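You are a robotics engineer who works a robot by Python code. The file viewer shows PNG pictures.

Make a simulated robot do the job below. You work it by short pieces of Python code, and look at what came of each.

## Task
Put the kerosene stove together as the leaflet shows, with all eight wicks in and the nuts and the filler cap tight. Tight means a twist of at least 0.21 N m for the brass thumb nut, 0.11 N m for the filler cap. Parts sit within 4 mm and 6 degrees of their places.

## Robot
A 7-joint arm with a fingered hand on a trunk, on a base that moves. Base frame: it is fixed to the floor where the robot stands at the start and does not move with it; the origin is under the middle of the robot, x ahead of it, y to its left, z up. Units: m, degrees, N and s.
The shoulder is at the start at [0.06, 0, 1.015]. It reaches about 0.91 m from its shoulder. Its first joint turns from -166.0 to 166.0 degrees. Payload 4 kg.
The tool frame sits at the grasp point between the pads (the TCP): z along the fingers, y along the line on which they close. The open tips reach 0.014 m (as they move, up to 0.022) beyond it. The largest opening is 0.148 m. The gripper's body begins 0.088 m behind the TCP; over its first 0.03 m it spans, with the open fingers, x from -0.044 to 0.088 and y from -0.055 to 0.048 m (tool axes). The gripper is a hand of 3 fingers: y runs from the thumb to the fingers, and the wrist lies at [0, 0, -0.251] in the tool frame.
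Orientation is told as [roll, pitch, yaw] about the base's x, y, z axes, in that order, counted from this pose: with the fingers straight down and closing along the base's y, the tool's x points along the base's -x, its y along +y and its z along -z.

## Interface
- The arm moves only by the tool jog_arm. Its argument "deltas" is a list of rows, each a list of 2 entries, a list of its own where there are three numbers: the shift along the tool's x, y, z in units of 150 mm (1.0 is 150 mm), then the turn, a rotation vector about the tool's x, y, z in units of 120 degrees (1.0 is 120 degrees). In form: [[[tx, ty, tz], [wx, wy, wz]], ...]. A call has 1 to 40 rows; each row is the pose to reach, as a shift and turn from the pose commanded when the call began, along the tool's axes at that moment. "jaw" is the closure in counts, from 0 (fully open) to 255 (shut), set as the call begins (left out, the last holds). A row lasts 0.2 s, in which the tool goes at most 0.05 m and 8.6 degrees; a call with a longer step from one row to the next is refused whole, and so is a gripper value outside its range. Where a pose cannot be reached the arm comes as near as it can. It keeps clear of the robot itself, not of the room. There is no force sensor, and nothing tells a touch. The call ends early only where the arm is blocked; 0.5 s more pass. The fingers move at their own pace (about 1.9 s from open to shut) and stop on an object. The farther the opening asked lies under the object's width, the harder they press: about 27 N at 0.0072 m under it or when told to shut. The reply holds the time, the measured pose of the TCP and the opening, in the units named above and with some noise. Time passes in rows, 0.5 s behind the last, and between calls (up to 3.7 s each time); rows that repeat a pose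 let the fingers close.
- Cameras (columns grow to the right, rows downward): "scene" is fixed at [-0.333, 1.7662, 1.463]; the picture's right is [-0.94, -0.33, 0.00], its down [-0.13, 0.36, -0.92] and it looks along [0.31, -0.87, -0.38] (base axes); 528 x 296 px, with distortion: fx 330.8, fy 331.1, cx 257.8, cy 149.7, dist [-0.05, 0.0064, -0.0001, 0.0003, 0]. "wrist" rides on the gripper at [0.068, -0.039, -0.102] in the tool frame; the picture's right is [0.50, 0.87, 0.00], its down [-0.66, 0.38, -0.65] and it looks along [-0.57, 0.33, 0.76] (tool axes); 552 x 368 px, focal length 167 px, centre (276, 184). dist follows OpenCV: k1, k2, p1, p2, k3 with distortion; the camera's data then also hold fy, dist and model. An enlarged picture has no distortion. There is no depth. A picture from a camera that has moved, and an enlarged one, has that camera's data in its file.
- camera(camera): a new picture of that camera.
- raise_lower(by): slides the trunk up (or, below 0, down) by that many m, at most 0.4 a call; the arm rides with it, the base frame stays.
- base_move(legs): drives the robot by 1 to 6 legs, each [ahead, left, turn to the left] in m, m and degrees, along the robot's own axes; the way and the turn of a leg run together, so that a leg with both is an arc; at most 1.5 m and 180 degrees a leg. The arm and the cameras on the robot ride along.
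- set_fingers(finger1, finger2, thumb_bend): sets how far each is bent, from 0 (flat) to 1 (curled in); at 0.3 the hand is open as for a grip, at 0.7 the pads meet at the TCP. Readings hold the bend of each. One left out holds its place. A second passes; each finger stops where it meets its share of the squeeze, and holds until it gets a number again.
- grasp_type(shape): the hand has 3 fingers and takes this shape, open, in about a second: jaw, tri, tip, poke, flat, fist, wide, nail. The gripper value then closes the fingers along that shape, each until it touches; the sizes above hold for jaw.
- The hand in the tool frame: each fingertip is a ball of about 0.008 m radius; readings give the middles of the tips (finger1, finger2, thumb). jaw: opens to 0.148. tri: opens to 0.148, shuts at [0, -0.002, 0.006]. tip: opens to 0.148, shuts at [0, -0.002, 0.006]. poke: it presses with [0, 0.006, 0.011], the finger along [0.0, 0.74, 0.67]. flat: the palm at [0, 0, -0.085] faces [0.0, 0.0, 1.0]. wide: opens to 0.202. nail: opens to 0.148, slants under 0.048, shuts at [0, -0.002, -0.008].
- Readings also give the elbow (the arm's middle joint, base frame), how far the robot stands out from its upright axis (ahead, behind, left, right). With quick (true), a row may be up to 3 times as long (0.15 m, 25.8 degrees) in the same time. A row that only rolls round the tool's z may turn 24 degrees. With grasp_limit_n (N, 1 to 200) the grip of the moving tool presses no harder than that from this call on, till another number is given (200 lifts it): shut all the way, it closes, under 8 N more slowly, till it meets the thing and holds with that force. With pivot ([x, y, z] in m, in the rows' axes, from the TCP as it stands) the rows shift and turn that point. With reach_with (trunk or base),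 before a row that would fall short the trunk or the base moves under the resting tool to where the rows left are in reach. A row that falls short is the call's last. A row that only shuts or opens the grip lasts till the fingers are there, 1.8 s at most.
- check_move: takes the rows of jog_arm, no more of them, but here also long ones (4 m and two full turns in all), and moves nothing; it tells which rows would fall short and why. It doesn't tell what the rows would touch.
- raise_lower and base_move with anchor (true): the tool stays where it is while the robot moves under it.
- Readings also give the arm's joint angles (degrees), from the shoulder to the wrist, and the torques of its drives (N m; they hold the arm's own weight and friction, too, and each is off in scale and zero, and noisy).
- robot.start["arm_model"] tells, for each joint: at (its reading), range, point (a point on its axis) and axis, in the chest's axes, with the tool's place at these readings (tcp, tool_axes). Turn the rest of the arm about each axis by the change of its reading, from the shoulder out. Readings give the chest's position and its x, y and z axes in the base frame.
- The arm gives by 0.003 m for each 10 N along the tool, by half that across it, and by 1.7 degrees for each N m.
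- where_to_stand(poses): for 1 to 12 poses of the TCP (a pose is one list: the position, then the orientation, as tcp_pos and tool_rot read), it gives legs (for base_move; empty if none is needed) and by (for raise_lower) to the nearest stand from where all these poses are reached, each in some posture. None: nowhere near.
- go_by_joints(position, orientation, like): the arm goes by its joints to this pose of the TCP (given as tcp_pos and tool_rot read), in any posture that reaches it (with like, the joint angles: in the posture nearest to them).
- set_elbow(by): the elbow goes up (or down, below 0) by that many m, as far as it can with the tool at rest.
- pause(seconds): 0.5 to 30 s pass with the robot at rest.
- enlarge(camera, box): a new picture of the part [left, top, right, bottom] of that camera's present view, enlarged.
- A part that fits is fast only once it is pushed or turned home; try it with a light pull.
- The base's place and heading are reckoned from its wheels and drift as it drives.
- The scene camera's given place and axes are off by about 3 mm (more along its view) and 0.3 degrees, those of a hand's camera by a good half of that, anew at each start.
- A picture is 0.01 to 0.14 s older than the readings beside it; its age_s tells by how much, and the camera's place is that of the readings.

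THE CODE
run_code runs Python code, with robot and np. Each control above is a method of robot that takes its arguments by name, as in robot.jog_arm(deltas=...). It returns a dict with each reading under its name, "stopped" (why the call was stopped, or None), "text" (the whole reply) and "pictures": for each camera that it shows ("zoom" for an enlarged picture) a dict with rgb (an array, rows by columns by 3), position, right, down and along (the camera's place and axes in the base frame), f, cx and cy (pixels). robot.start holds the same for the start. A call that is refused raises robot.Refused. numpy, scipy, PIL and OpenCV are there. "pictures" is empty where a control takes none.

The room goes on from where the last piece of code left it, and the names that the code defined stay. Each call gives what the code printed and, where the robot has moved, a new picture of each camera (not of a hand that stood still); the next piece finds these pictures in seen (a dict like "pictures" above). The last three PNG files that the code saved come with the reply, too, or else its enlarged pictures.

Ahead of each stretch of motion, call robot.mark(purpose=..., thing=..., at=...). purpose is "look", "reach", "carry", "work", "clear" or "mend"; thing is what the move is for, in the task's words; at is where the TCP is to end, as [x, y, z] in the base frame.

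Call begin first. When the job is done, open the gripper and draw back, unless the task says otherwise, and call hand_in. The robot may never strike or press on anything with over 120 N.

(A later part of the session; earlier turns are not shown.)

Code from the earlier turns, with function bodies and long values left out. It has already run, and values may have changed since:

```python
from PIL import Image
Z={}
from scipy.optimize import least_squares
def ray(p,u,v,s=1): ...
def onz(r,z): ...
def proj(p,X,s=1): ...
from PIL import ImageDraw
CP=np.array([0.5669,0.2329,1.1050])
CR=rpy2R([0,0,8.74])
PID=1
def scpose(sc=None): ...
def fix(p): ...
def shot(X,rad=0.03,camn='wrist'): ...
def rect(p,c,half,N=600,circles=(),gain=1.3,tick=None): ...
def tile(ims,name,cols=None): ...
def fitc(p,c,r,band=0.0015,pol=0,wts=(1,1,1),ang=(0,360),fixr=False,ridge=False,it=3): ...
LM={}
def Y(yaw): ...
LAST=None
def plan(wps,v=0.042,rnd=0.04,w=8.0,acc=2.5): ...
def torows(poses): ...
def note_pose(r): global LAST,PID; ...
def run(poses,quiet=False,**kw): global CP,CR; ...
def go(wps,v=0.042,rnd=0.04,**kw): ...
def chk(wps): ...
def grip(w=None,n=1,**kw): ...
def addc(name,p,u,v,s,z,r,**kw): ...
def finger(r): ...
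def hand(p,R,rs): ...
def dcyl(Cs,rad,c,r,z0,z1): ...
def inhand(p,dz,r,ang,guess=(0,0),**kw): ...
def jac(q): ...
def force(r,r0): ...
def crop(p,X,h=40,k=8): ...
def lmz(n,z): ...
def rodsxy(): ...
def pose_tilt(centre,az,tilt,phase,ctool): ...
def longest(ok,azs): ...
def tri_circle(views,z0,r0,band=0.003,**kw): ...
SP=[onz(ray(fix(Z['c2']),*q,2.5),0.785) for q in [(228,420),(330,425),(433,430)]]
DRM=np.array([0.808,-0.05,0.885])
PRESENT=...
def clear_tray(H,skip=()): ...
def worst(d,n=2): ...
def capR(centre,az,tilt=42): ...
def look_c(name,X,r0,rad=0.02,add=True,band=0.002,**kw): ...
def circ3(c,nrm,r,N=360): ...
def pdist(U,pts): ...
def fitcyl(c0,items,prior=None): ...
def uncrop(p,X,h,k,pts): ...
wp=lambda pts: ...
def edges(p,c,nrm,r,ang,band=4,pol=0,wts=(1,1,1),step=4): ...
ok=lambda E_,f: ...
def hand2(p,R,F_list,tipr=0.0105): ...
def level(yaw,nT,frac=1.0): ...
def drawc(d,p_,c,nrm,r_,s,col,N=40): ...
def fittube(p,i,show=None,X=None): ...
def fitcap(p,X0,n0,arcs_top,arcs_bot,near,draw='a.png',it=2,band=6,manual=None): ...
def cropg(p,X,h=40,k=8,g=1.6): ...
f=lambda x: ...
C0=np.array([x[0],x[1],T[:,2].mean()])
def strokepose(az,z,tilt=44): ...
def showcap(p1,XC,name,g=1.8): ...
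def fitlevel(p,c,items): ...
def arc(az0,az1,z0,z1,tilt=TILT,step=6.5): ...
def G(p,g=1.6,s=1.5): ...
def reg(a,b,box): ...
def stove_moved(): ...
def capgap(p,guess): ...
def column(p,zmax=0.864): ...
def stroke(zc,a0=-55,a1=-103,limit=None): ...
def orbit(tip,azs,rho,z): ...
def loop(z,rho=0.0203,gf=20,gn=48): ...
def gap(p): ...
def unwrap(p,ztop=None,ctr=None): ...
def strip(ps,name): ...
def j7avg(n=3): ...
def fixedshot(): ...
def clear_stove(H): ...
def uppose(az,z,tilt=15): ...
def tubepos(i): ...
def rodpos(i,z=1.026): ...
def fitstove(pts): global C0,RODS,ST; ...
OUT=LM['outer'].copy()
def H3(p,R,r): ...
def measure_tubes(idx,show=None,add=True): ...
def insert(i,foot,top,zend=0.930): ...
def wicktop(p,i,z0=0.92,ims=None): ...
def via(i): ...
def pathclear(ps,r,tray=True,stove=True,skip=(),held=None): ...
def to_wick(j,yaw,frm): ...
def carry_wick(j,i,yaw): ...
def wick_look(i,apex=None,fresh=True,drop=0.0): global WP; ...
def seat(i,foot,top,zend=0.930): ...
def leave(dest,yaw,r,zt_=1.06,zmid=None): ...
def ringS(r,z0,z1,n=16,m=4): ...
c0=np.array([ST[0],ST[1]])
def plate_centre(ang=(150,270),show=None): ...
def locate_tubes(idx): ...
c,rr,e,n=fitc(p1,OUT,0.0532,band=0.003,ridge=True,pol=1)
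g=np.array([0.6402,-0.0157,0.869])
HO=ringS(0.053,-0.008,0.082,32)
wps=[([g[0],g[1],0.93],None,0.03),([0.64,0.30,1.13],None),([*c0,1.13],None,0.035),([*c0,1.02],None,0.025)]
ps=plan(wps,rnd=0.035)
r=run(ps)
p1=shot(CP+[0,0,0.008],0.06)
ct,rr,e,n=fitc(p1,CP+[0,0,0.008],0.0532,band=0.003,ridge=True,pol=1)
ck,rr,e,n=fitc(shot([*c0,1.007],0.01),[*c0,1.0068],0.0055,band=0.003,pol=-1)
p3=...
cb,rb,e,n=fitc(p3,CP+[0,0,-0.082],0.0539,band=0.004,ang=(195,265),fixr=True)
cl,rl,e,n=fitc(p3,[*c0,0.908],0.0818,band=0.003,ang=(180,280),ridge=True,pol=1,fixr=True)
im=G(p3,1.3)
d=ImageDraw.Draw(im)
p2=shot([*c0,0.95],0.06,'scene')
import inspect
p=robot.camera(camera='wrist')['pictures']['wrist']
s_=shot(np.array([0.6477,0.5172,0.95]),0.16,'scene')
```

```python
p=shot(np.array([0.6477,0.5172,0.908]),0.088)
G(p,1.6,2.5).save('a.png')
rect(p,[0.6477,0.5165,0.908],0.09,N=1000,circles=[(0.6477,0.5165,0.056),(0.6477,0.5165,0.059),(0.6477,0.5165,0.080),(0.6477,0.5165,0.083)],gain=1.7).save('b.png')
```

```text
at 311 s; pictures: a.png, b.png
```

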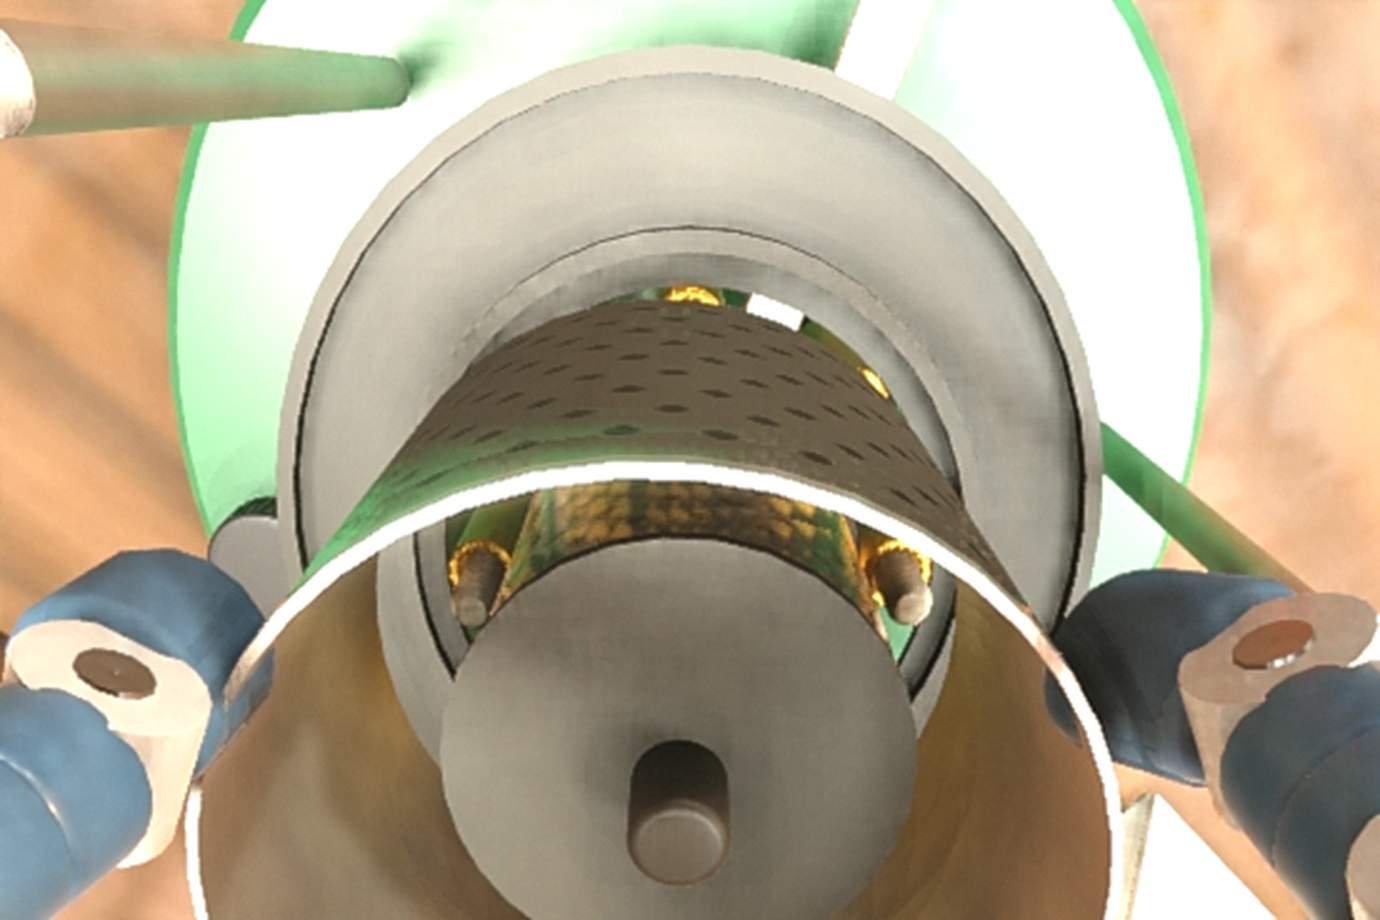

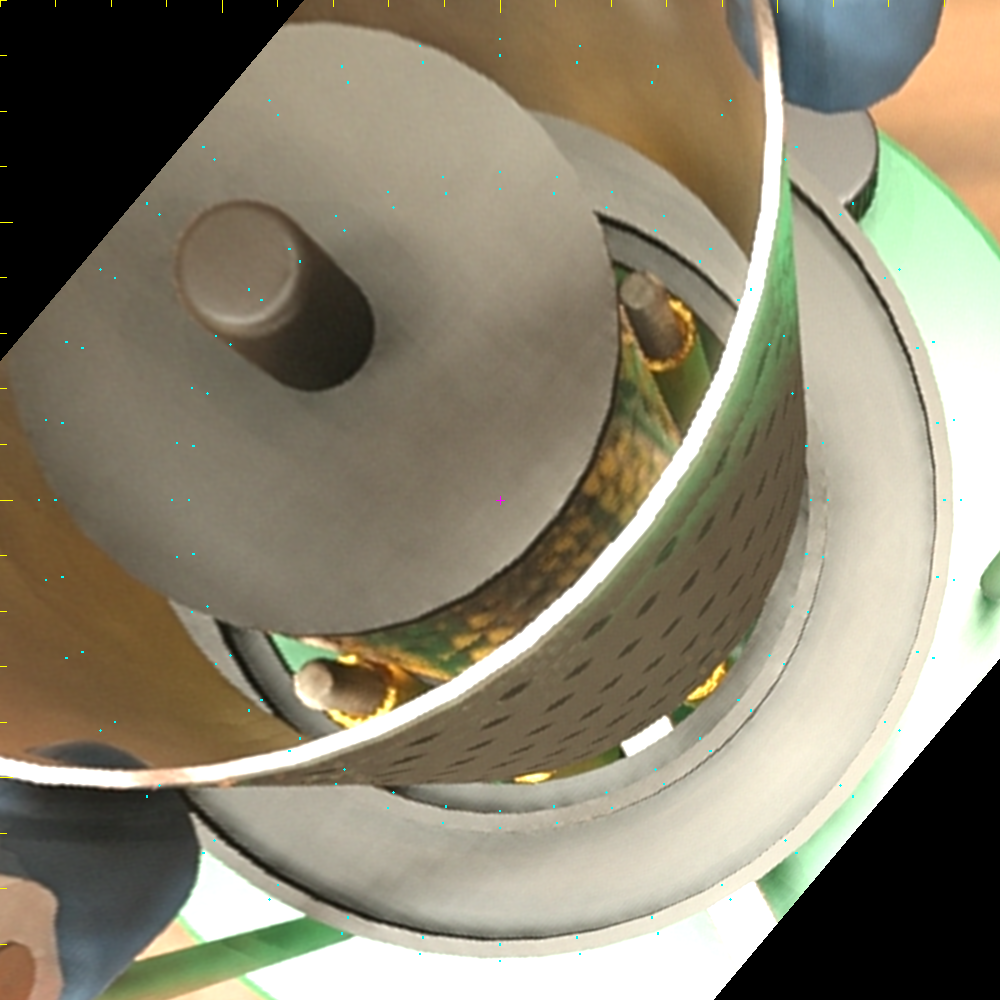

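```python
robot.mark(purpose='carry',thing='outer sleeve',at=[0.6445,0.5188,0.985])
r0=LAST
r=go([([0.6445,0.5188,1.013],None,0.006),([0.6445,0.5188,0.997],None,0.006)],rnd=0.003)
print(force(r,r0), r['fingertips'])
p=shot(np.array([0.6477,0.5172,0.908]),0.088)
rect(p,[0.6477,0.5165,0.908],0.09,N=1000,circles=[(0.6477,0.5165,0.056),(0.6477,0.5165,0.059),(0.6477,0.5165,0.080),(0.6477,0.5165,0.083)],gain=1.7).save('a.png')
s_=shot(np.array([0.6477,0.5172,0.915]),0.085,'scene'); G(s_,1.5,2).save('b.png')
```

```text
pid 133 rows 6 t 312.4 CP [0.6445 0.5188 0.997 ] err [0.8 0.8 1.2] [-0.   0.1 -0. ] w 0.0995 q [-3.0, 45.0, 41.7, 81.0, -31.0, 65.7, -52.2] tq [-0.35, -11.57, 4.17, -7.58, 0.12, 0.05, 0.08] trunk 0.02
[-0.6747 -0.2234  1.4435] [[0.0488, 0.0284, 0.006], [-0.051, 0.0283, 0.0061], [0.0006, -0.0608, 0.0066]]
at 312 s; pictures: scene, wrist, a.png, b.png
```

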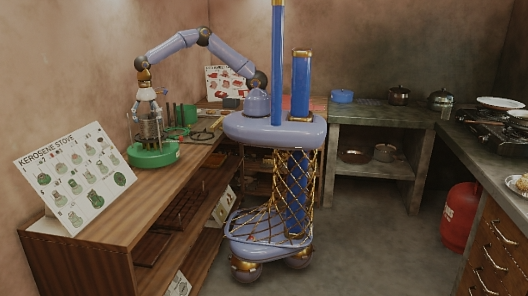

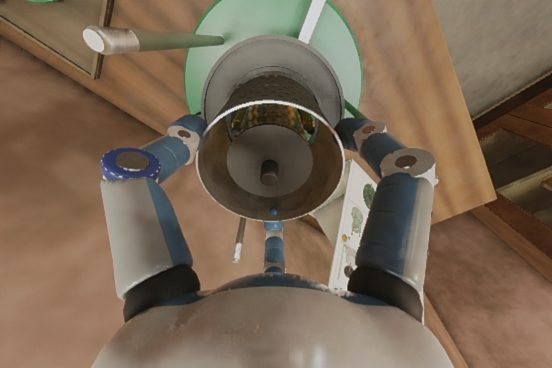

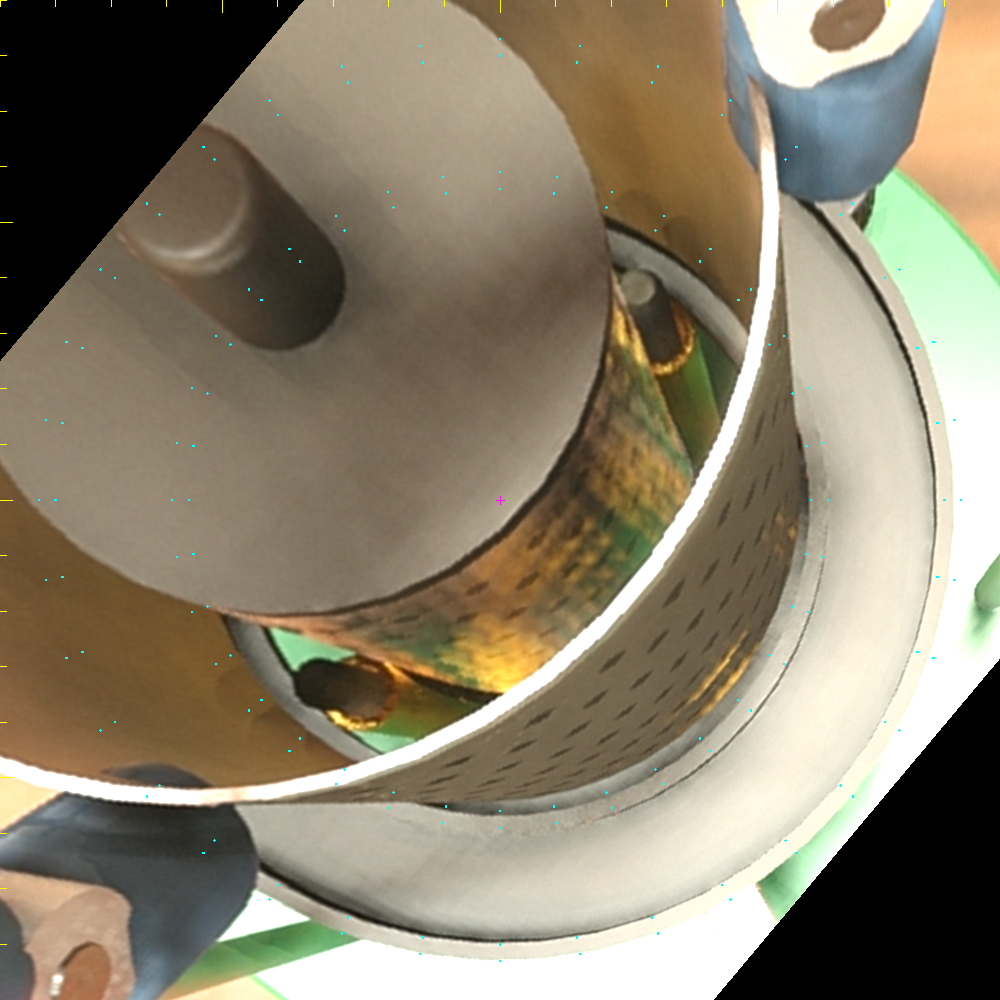

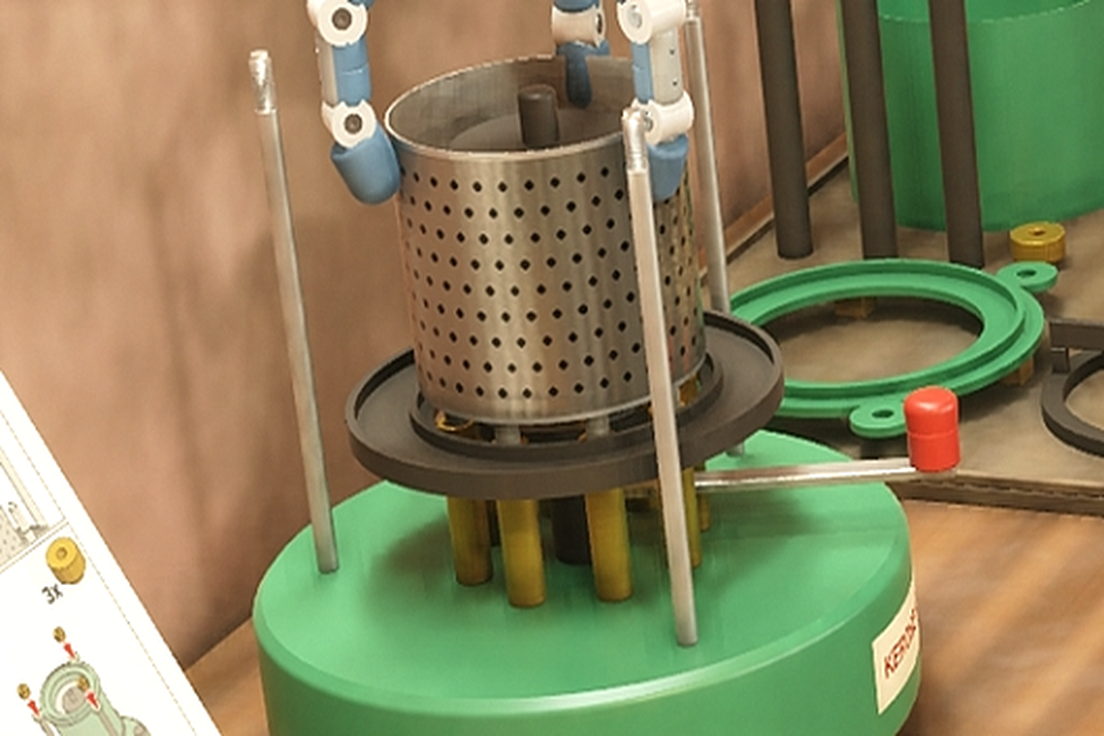

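```python
r0=LAST
r=go([([0.6445,0.5188,0.9845],None,0.004)])
print(force(r,r0), r['fingertips'])
s_=shot(np.array([0.6477,0.5172,0.915]),0.085,'scene'); G(s_,1.5,2).save('b.png')
p=shot(np.array([0.6477,0.5172,0.993]),0.06)
c,rr,e,n=fitc(p,[0.6475,0.5165,0.993],0.0532,band=0.004,pol=1,ridge=True); print(c,rr,e,n)
G(p,1.6,2).save('a.png')
```

```text
pid 134 rows 5 t 313.5 CP [0.6445 0.5188 0.9845] err [ 0.1 -0.3  2.4] [ 0.1 -0.1 -0.1] w 0.0994 q [-3.1, 45.6, 41.2, 82.0, -31.5, 64.1, -51.8] tq [-0.13, -9.92, 3.76, -4.31, 0.35, 0.38, 0.17] trunk 0.02
[1.7135 0.7282 5.2918] [[0.0482, 0.0268, 0.0059], [-0.051, 0.0283, 0.0061], [0.0, -0.0617, 0.0062]]
[0.6464 0.5151 0.993 ] 0.0519200393863637 0.06883985319125485 99
at 314 s; pictures: scene, wrist, b.png, a.png
```

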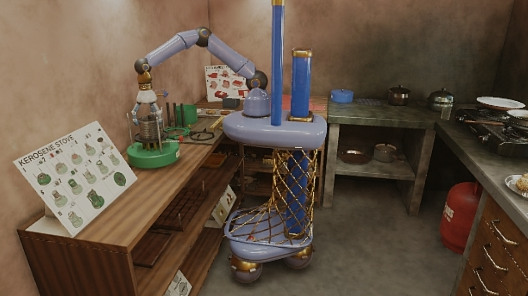

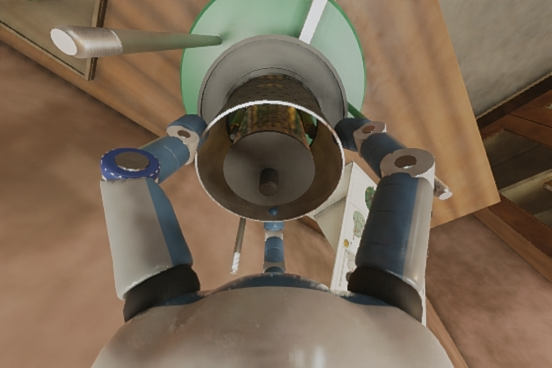

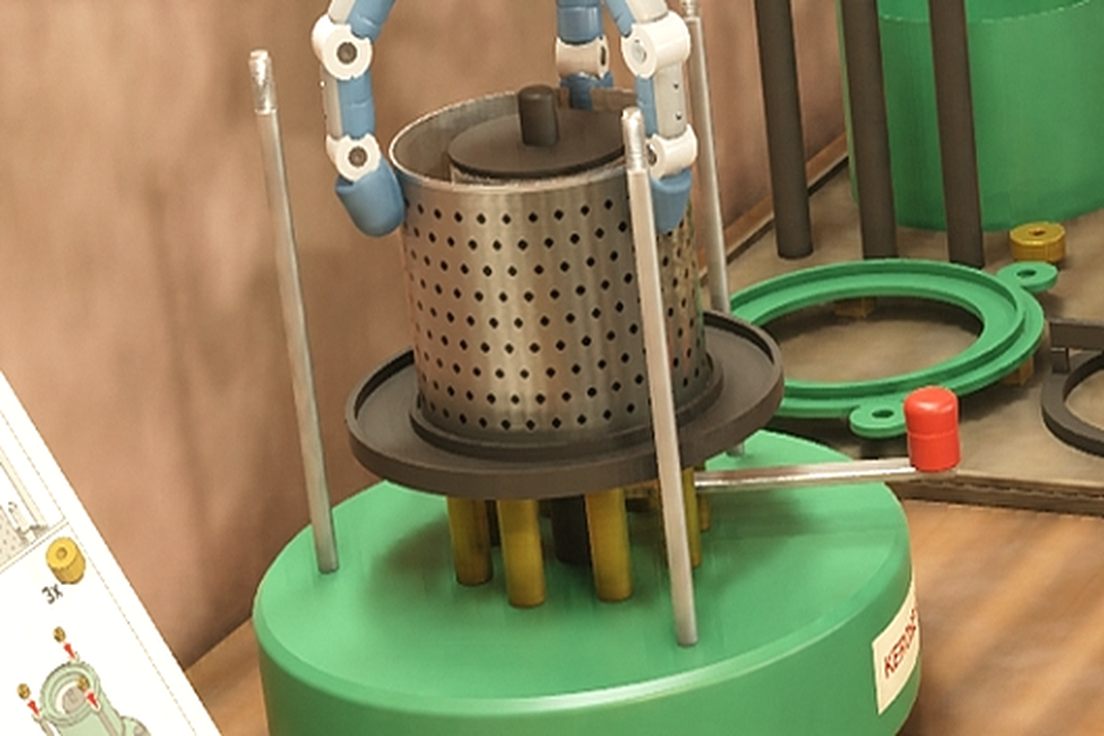

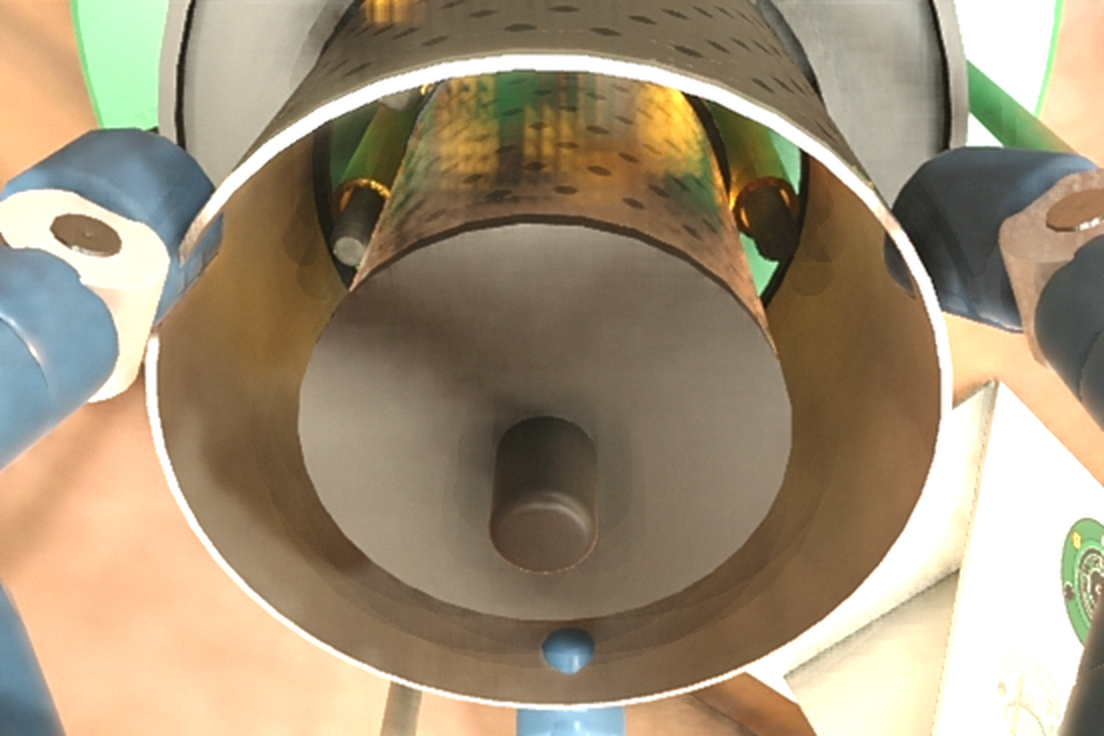

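```python
ims=[G(Z[k],1.3,1.5) for k in ['drum129','sp129','w0e','c2']]
tile(ims,'a.png',2)
print([(k,Z[k].get('pid')) for k in ['drum129','sp129','w0e','c2','ring123']])
s_=shot(np.array([0.80,0.0,0.86]),0.13,'scene'); G(s_,1.5,2.5).save('b.png'); Z['sdrum']=s_
G(Z['lf'],1.0,2.5).save('c.png')
```

```text
[('drum129', 129), ('sp129', 129), ('w0e', 0), ('c2', 's'), ('ring123', 123)]
at 314 s; pictures: a.png, b.png, c.png
```

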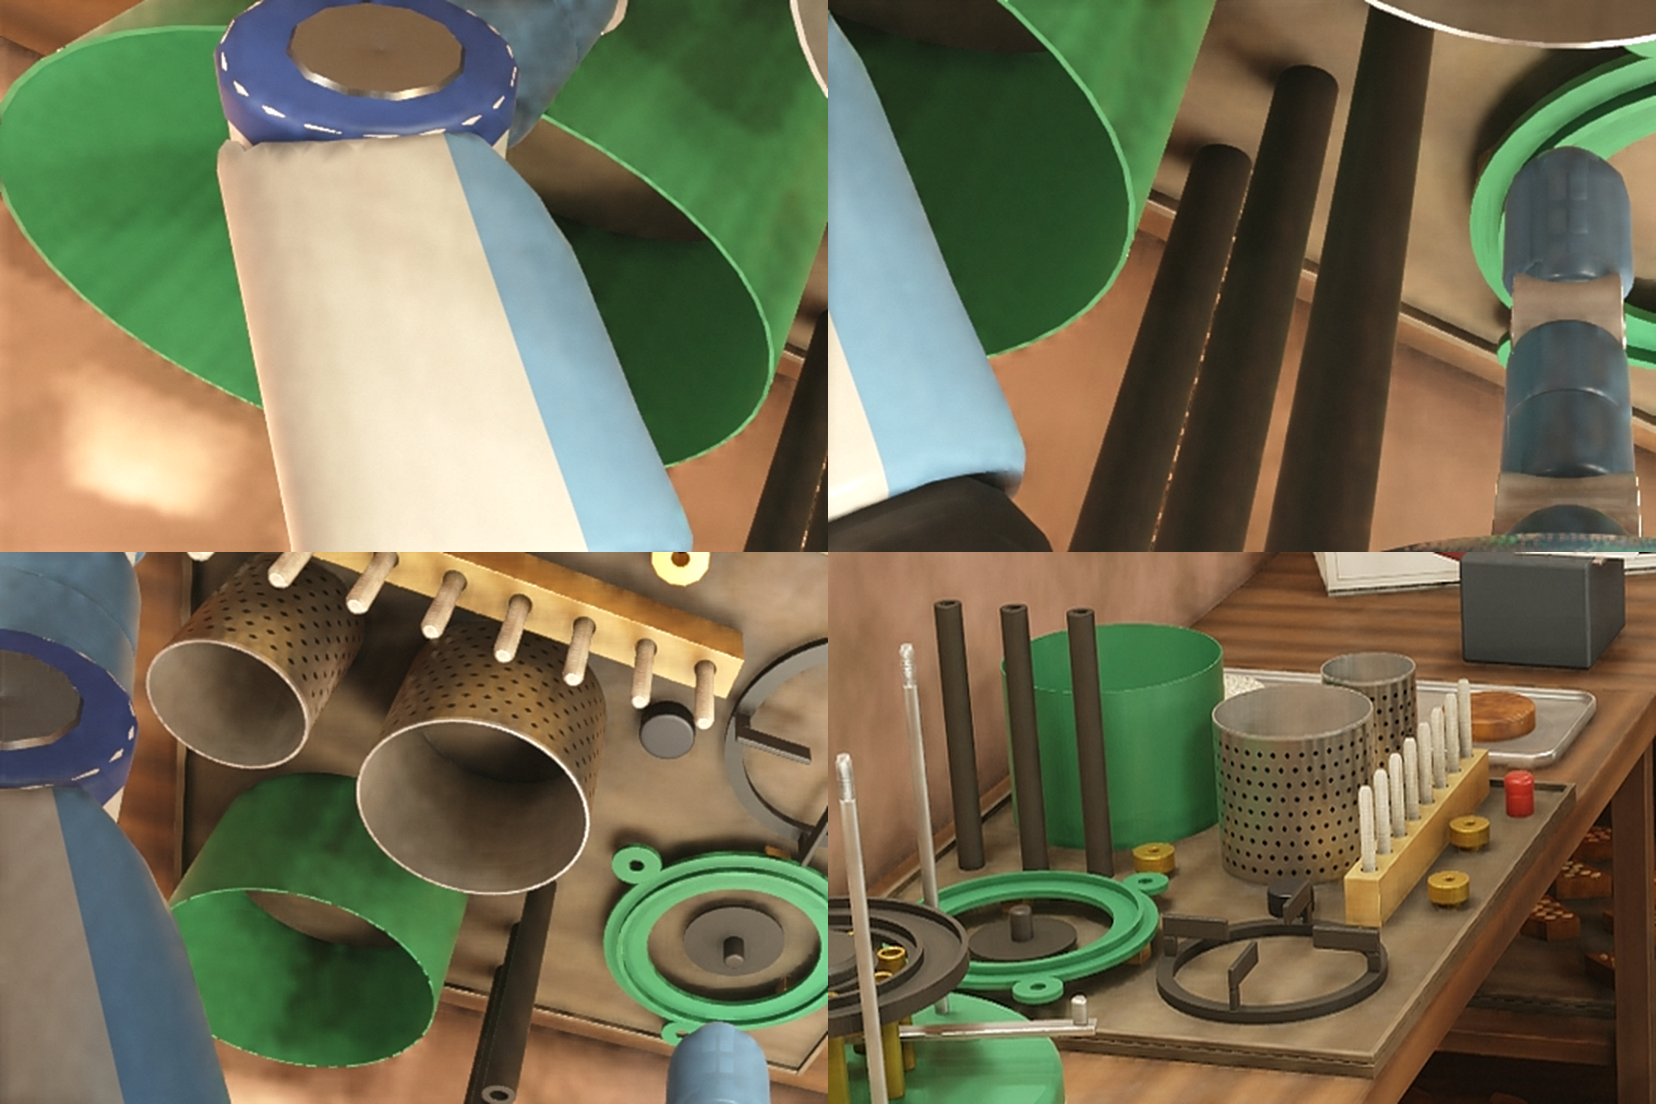

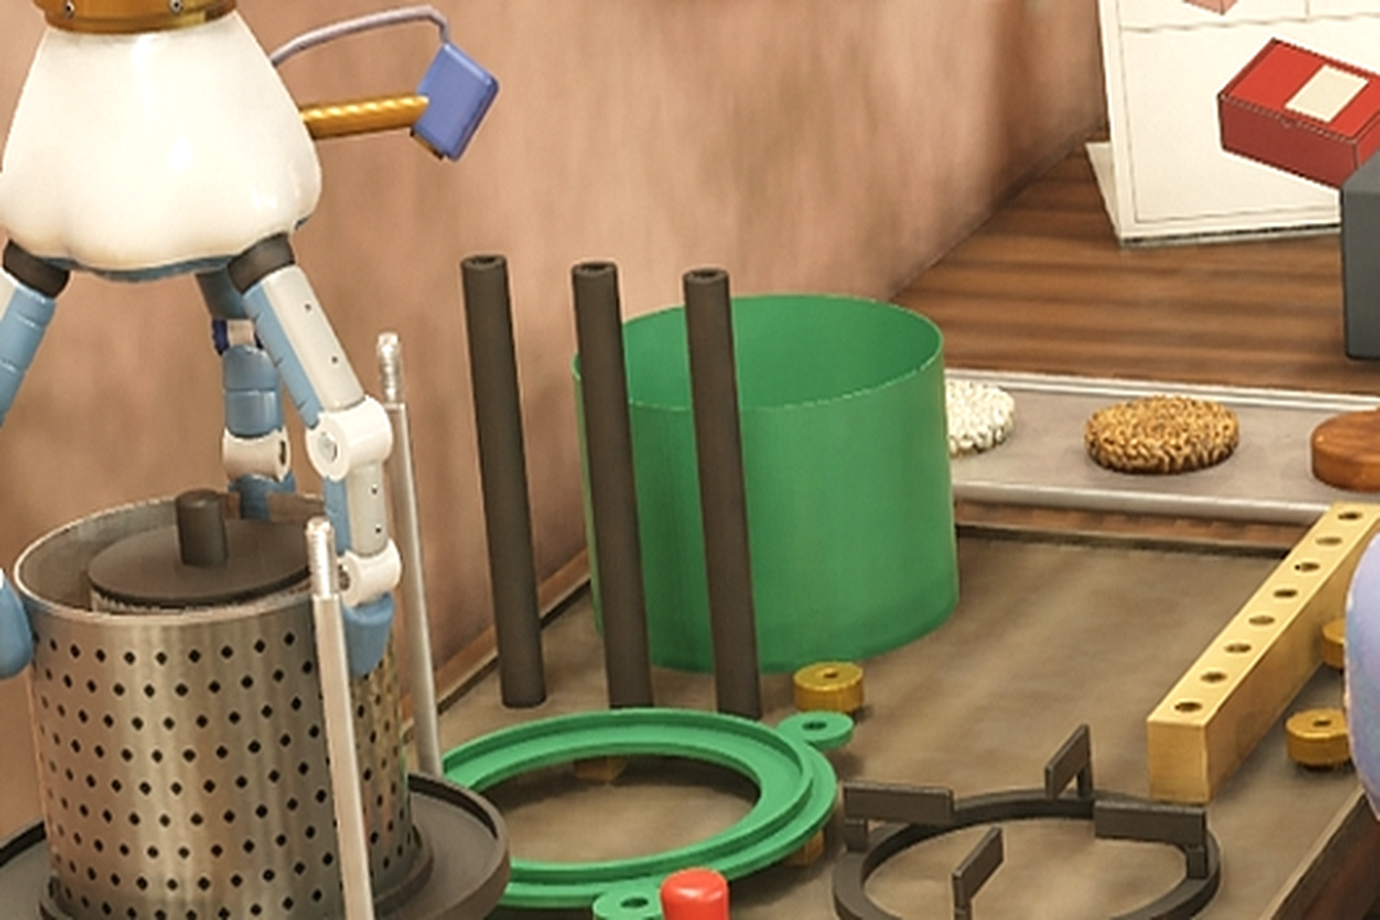

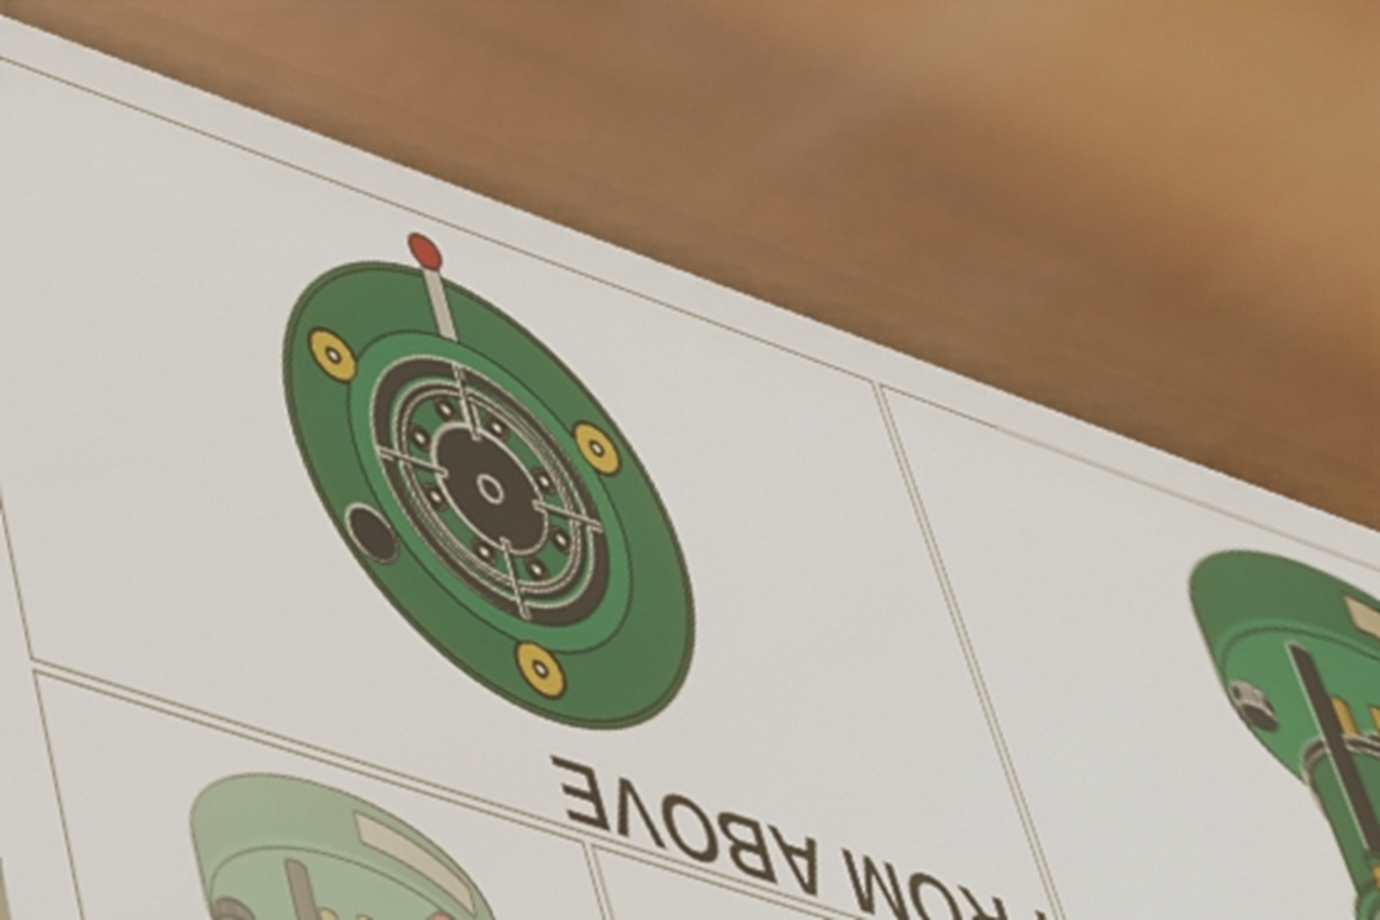

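```python
pts={'drum129':(np.array([[2,110],[25,70],[65,45],[130,31],[200,30],[560,120],[650,172],[715,235],[757,300],[771,355],[760,405],[720,447],[675,464],[255,405],[180,367],[110,318],[45,252],[10,195]],float),1.5),
 'w0e':(np.array([[185,903],[230,892],[290,892],[350,910],[400,942],[428,980],[432,1015],[412,1047],[370,1065],[320,1066],[260,1055],[222,1038]],float)-[0,552],1.5),
 'sdrum':(np.array([[630,319],[675,304],[740,296],[800,295],[860,300],[910,314],[938,334],[941,350],[915,378],[860,396],[800,405],[750,408],[680,407],[640,401],[576,362]],float),2.5)}
def f(x):
    out=[]
    for k,(uv,s) in pts.items():
        q=fix(Z[k]); 
        C=proj(q,np.stack([x[0]+x[3]*np.cos(np.linspace(0,2*np.pi,1500)),x[1]+x[3]*np.sin(np.linspace(0,2*np.pi,1500)),np.full(1500,x[2])],1),s)
        C=C[np.isfinite(C).all(1)]
        from scipy.spatial import cKDTree
        d,i=cKDTree(C).query(uv); t=C[(i+1)%len(C)]-C[i-1]; t/=np.linalg.norm(t,axis=1,keepdims=True)
        out.append(((uv-C[i])*np.stack([t[:,1],-t[:,0]],1)).sum(1)/(q['f']*s)*1000)
    return np.concatenate(out)
s=least_squares(f,[0.808,-0.05,0.886,0.076],x_scale=0.001,diff_step=1e-4,loss='soft_l1'); print(s.x,np.round(s.fun,1))
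DR=s.x.copy()
for k in pts:
    for z in (DR[2],):
        uv,sc=pts[k]; q=fix(Z[k]); P=np.array([onz(ray(q,u,v,sc),z) for u,v in uv])
        x=least_squares(lambda x:np.linalg.norm(P[:,:2]-x[:2],axis=1)-x[2],[0.808,-0.05,0.076]); print(k,x.x,np.abs(x.fun).max())
q=fix(Z['sdrum'])
for u,v in [(485,261),(595,267),(707,273)]:
    print(onz(ray(q,u,v,2.5),0.9405))
print(robot.start['text'][:3000])
```

```text
[ 0.8054 -0.0594  0.8812  0.0765] [  1.   -4.8  -4.9   0.2   5.   -4.4  -9.1  -4.    0.3   2.2   1.2  -2.3  -0.1  -3.   -4.   -2.3   1.6   3.4   4.2   4.3   1.    0.6   1.3   2.5
   1.8  -1.6  -2.5   0.    0.3   2.3   1.9   5.6   6.9   5.5   1.5  -5.8 -12.6 -15.5 -17.6 -17.3 -16.6 -16.1 -15.4 -14.5  -8.7]
drum129 [ 0.8055 -0.0593  0.077 ] 0.0017805533795622053
w0e [ 0.8059 -0.0581  0.0756] 0.001760124101659391
sdrum [0.7393 0.0284 0.082 ] 0.008000853093157179
[0.7989 0.1289 0.9405]
[0.7521 0.1225 0.9405]
[0.705  0.1158 0.9405]
clock: 0.0
tcp_pos: [0.4095, -0.0151, 1.1051]
tool_rot: [-0.1, 0.0, 0.0]
width: 0.1479
shape: jaw
bend: [0.3, 0.3, 0.3]
fingertips: [[0.0711, 0.0409, 0.0059], [-0.0706, 0.0409, 0.0054], [-0.0007, -0.0816, 0.0063]]
joint angles: [-0.1, -2.0, -2.3, 97.8, -0.1, 84.2, -92.2]
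joint torques: [0.02, -5.36, 0.9, -8.52, 0.13, 0.08, 0.06]
elbow: [0.0871, -0.0024, 1.3519]
trunk travel left (down, up): [-0.45, 0.14]
robot x, y, heading: [0.0, 0.0032, 0.1]
stands out: [0.493, 0.285, 0.335, 0.261]
chest position: [0.0006, 0.0008, 1.0154]
chest axes: [[1.0, 0.0, 0.0], [0.0, 1.0, -0.0001], [0.0, 0.0001, 1.0]]
at 314 s; pictures: none, as the robot has not moved
```

```python
q=fix(Z['sdrum']); print(q['rgb'].shape,q['f'],q['cx'],q['cy'],q['position'],Z['sdrum']['position'])
for n,X in [('rod3',rodpos(3)),('rod2',rodpos(2)),('nutC',LM['nutC']),('ear1',LM['ear1']),('ear2',LM['ear2']),('h8',LM['h8']),('sp3',[0.7577,0.0528,0.94]),('drum',DR[:3])]:
    print(n,proj(q,X,2.5))
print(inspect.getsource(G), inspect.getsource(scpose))
```

```text
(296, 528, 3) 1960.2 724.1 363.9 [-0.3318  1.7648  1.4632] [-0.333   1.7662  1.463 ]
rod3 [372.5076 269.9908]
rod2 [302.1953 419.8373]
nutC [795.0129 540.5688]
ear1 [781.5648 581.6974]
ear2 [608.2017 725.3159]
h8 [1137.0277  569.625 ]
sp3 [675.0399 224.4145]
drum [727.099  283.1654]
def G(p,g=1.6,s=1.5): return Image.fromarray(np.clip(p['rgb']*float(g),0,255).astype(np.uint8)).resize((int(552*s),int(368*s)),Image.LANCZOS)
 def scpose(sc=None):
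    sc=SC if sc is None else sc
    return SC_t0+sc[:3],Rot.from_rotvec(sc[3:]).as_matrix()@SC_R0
at 314 s; pictures: none, as the robot has not moved
```

```python
def G(p,g=1.6,s=1.5):
    h,w=p['rgb'].shape[:2]; return Image.fromarray(np.clip(p['rgb']*float(g),0,255).astype(np.uint8)).resize((int(w*s),int(h*s)),Image.LANCZOS)
kk=np.array([528/552,296/368]); pts['sdrum']=(pts['sdrum'][0]*kk,2.5)
s=least_squares(f,[0.808,-0.05,0.886,0.076],x_scale=0.001,diff_step=1e-4,loss='soft_l1'); print(s.x,np.round(s.fun,1))
DR=s.x.copy()
for k in pts:
    uv,sc=pts[k]; q=fix(Z[k]); P=np.array([onz(ray(q,u,v,sc),DR[2]) for u,v in uv])
    x=least_squares(lambda x:np.linalg.norm(P[:,:2]-x[:2],axis=1)-x[2],[0.808,-0.05,0.076]); print(k,x.x,np.abs(x.fun).max())
q=fix(Z['sdrum'])
for (u,v),(ub,vb) in [((485,261),(523,700)),((595,267),(631,706)),((707,273),(740,712))]:
    print(onz(ray(q,u*kk[0],v*kk[1],2.5),0.9405), onz(ray(q,ub*kk[0],vb*kk[1],2.5),0.7875))
tile([rect(Z['drum129'],DR[:3],0.14,N=800,circles=[(DR[0],DR[1],DR[3])]),rect(Z['w0e'],DR[:3],0.14,N=800,circles=[(DR[0],DR[1],DR[3])])],'a.png')
rect(Z['sp129'],[0.80,0.05,0.7875],0.08,N=800).save('b.png')
```

```text
[ 0.8044 -0.0594  0.8819  0.0762] [ 1.3 -4.7 -5.  -0.   4.8 -4.7 -9.4 -4.3  0.1  2.2  1.3 -2.1  0.2 -2.7 -3.7 -1.9  2.   3.8  4.   4.2  0.9  0.4  1.   2.1  1.3 -2.1 -2.9 -0.3  0.
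  2.  -0.3 -0.6 -0.2  0.1  0.3  0.7  1.1  0.4 -0.6 -0.3  0.1  0.3  0.3  0.3 -0.1]
drum129 [ 0.8044 -0.0593  0.0766] 0.0017715281790211396
w0e [ 0.805  -0.0581  0.0755] 0.0017567954726391694
sdrum [ 0.8055 -0.0594  0.076 ] 0.004227835420798506
[0.8523 0.0626 0.9405] [0.8497 0.0681 0.7875]
[0.8065 0.0551 0.9405] [0.8044 0.0593 0.7875]
[0.7603 0.0475 0.9405] [0.759  0.0504 0.7875]
at 314 s; pictures: a.png, b.png
```

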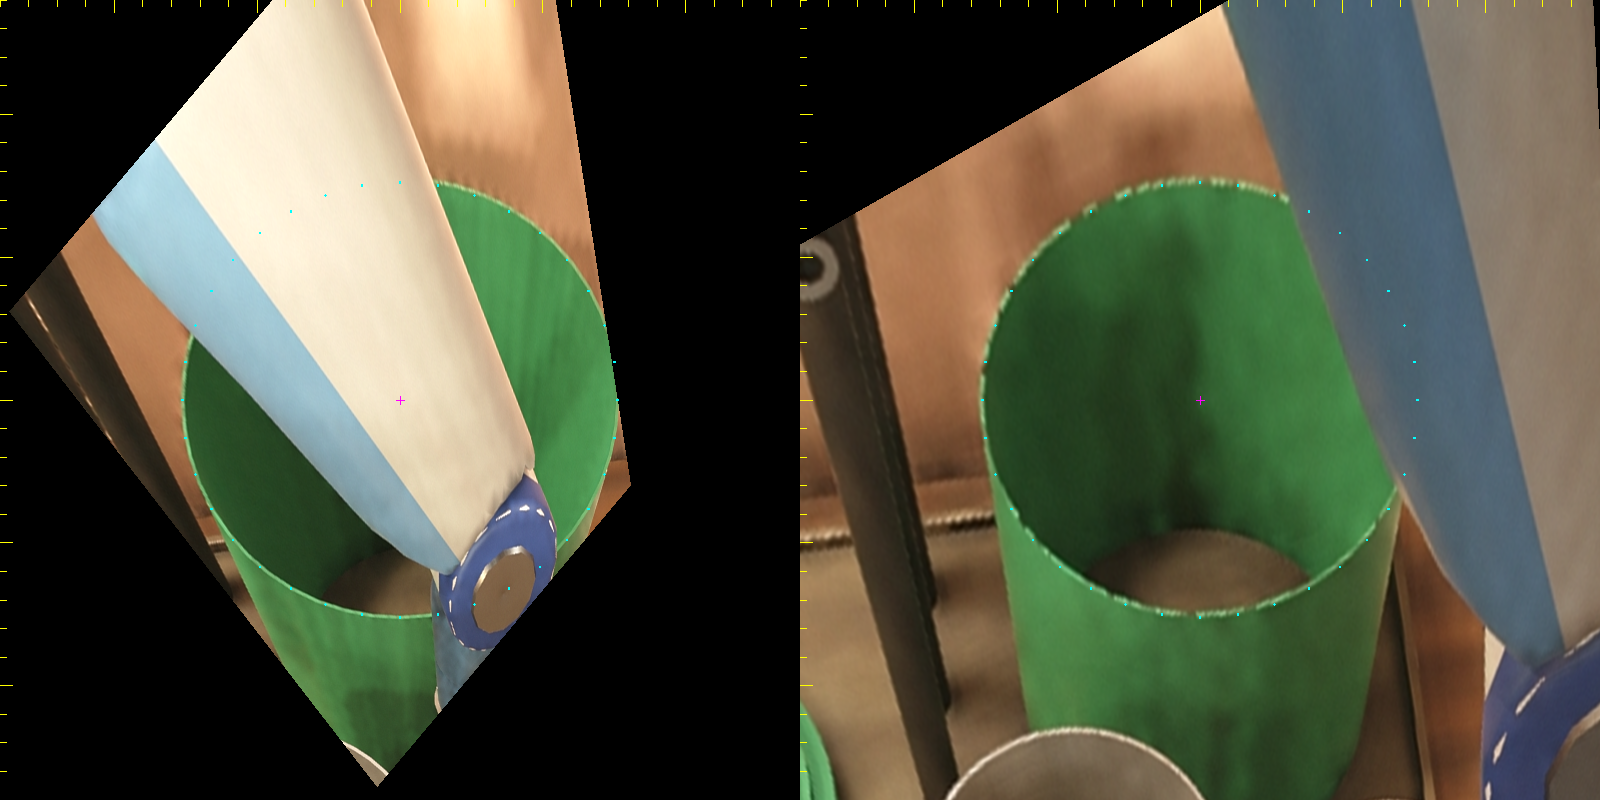

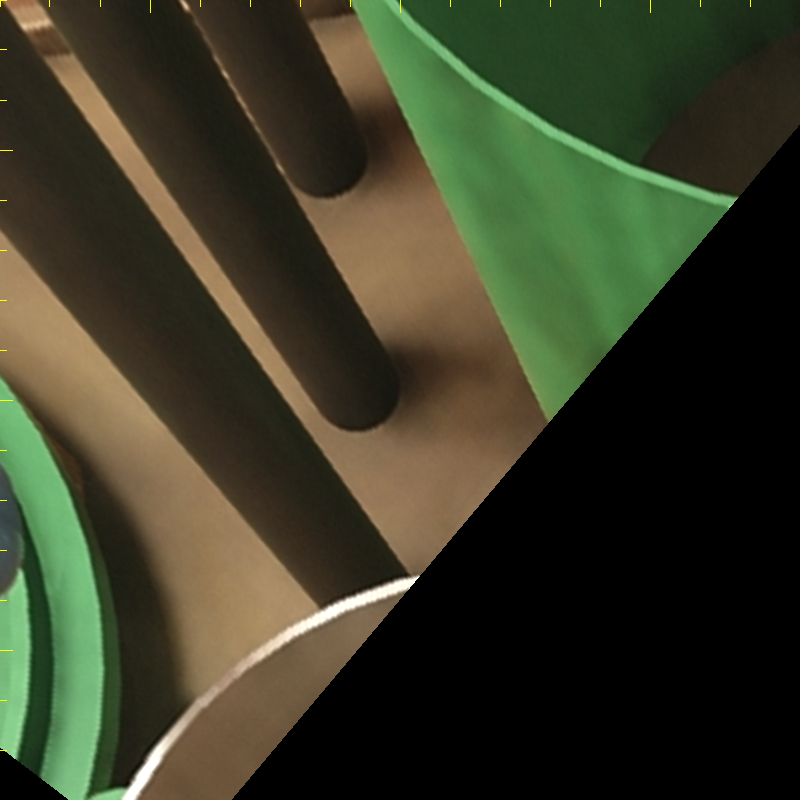

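```python
def finger(r):
    xs=[0.008,0.0243,0.05,0.082,0.109]
    mid=[np.interp(r,xs,[0.0445,0.051,0.0595,0.066,0.072]),np.interp(r,xs,[-0.040,-0.0413,-0.0445,-0.049,-0.055])]
    dis=[np.interp(r,xs,[0.0255,0.0388,0.058,0.0777,0.096]),np.interp(r,xs,[-0.008,-0.0098,-0.0135,-0.017,-0.031])]
    return np.array([[0.039,-0.09],mid,dis,[r,np.interp(r,[0.082,0.109],[0.006,-0.008])]])
DRC=np.array([0.8048,-0.059,0.882])
SP=[np.array([0.849,0.0655,0.9405]),np.array([0.803,0.0585,0.9405]),np.array([0.7577,0.0515,0.9405])]
PRESENT['drum']=(DRC,0.077,0.882)
for i in range(3): PRESENT['sp%d'%(i+1)]=(SP[i],0.009,0.942)
CORE=[0.055,1.008]
_cs=clear_stove
def clear_stove(H):
    d=_cs(H); d['core']=dcyl(*H,C0,CORE[0],0.9,CORE[1]); return d
wps=[([CP[0],CP[1],1.065],None,0.035),([0.69,0.25,1.06],None),([0.775,-0.04,1.0],None),([DRC[0],DRC[1],0.93],None)]
ps=plan(wps); print(len(ps),pathclear(ps[2:],0.109,held=ringS(0.001,0,0)), worst(clear_stove(H3(CP,CR,0.109)),4)); print(chk(wps))
print(worst(clear_tray(H3([*DRC[:2],0.872],Y(20),0.109)),4))
print(chk([([*DRC[:2],0.872],None)]))
```

```text
19 (25.4, 'sp1') [('rods', np.float64(21.0)), ('core', np.float64(21.3)), ('plate', np.float64(78.2)), ('wall', np.float64(108.2))]
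every row is in reach
fingertips at the last pose, as now bent (base frame): [[0.751, -0.05, 0.925], [0.844, -0.015, 0.925], [0.827, -0.117, 0.925]]
[('drum', np.float64(16.7)), ('sp1', np.float64(30.0)), ('wall', np.float64(38.2)), ('sp2', np.float64(57.0))]
every row is in reach
fingertips at the last pose, as now bent (base frame): [[0.751, -0.05, 0.867], [0.844, -0.015, 0.867], [0.826, -0.117, 0.867]]
at 314 s; pictures: scene, wrist
```

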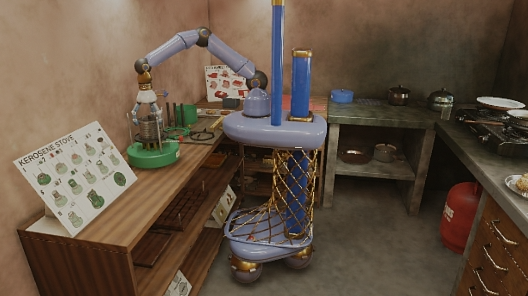

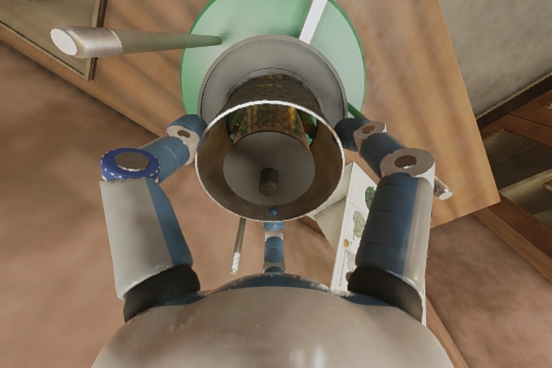

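```python
robot.mark(purpose='clear',thing='outer sleeve',at=[float(CP[0]),float(CP[1]),1.065])
r=robot.grasp_type(shape='wide'); note_pose(r); print(r['fingertips'],r['bend'],r['width'],r['stopped'])
p=shot(np.array([0.6477,0.5172,0.993]),0.06)
c,rr,e,n=fitc(p,[0.6475,0.5165,0.992],0.0532,band=0.004,pol=1,ridge=True); print(c,rr,e,n)
assert r['width']>0.19
robot.mark(purpose='reach',thing='green drum',at=[float(DRC[0]),float(DRC[1]),0.872])
r=go(wps,jaw=0); print(r['fingertips'])
p=shot(DRC,0.085); Z['drumh']=p
c,rr,e,n=fitc(p,DRC,0.076,band=0.005,pol=1,ridge=True); print(c,rr,e,n)
rect(p,DRC,0.14,N=900,circles=[(*c[:2],rr)]).save('a.png')
for i in range(3): Z['sph%d'%i]=shot(SP[i],0.012)
tile([G(Z['sph%d'%i],1.6,1) for i in range(3)],'b.png')
```

```text
[[0.0925, 0.0539, -0.0103], [-0.0947, 0.0541, -0.0116], [0.0002, -0.1021, -0.0067]] [0.07, 0.06, 0.32] 0.1665 None
[0.6485 0.5171 0.992 ] 0.053847828457035 0.07316441893839148 101
Traceback (most recent call last):
  File "code116", line 5, in <module>
    assert r['width']>0.19
           ^^^^^^^^^^^^^^^
AssertionError
at 314 s; pictures: scene, wrist, 480_zoom.png
```

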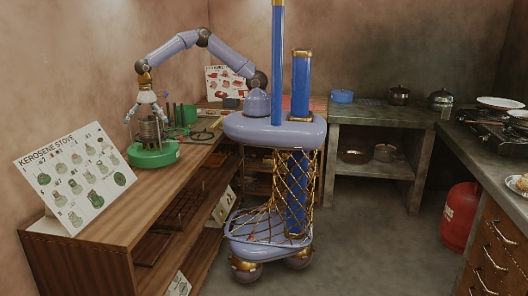

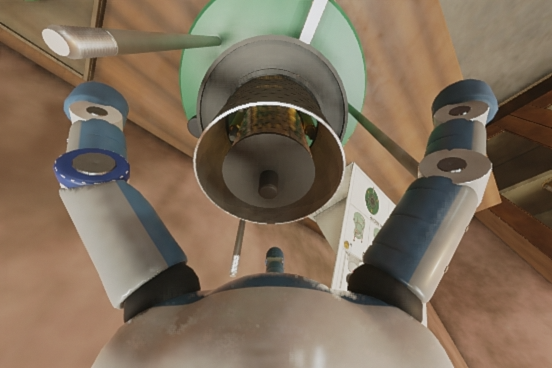

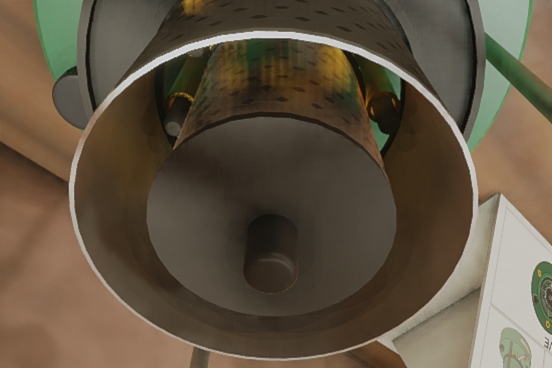

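```python
robot.mark(purpose='reach',thing='green drum',at=[float(DRC[0]),float(DRC[1]),0.872])
r=go(wps,jaw=0); print(r['fingertips'],r['bend'])
p=shot(DRC,0.085); Z['drumh']=p
c,rr,e,n=fitc(p,DRC,0.076,band=0.005,pol=1,ridge=True); print(c,rr,e,n)
rect(p,DRC,0.14,N=900,circles=[(*c[:2],rr)]).save('a.png')
for i in range(3): Z['sph%d'%i]=shot(SP[i],0.012)
tile([G(Z['sph%d'%i],1.6,1) for i in range(3)],'b.png')
```

```text
pid 136 rows 19 t 318.8 CP [ 0.8048 -0.059   0.93  ] err [ 1.3  0.4 -0.9] [0.2 0.2 0.1] w 0.2005 q [43.4, 68.1, 33.6, 42.8, -32.0, 75.6, -121.8] tq [0.47, -15.27, 3.17, -7.39, 0.07, 0.09, 0.1] trunk 0.02
[[0.0958, 0.0547, -0.0119], [-0.0944, 0.0541, -0.0113], [-0.0002, -0.1079, -0.0131]] [0.04, 0.05, 0.0]
[ 0.8046 -0.0597  0.882 ] 0.07604479601178188 0.13131991970367213 82
at 319 s; pictures: scene, wrist, a.png, b.png
```

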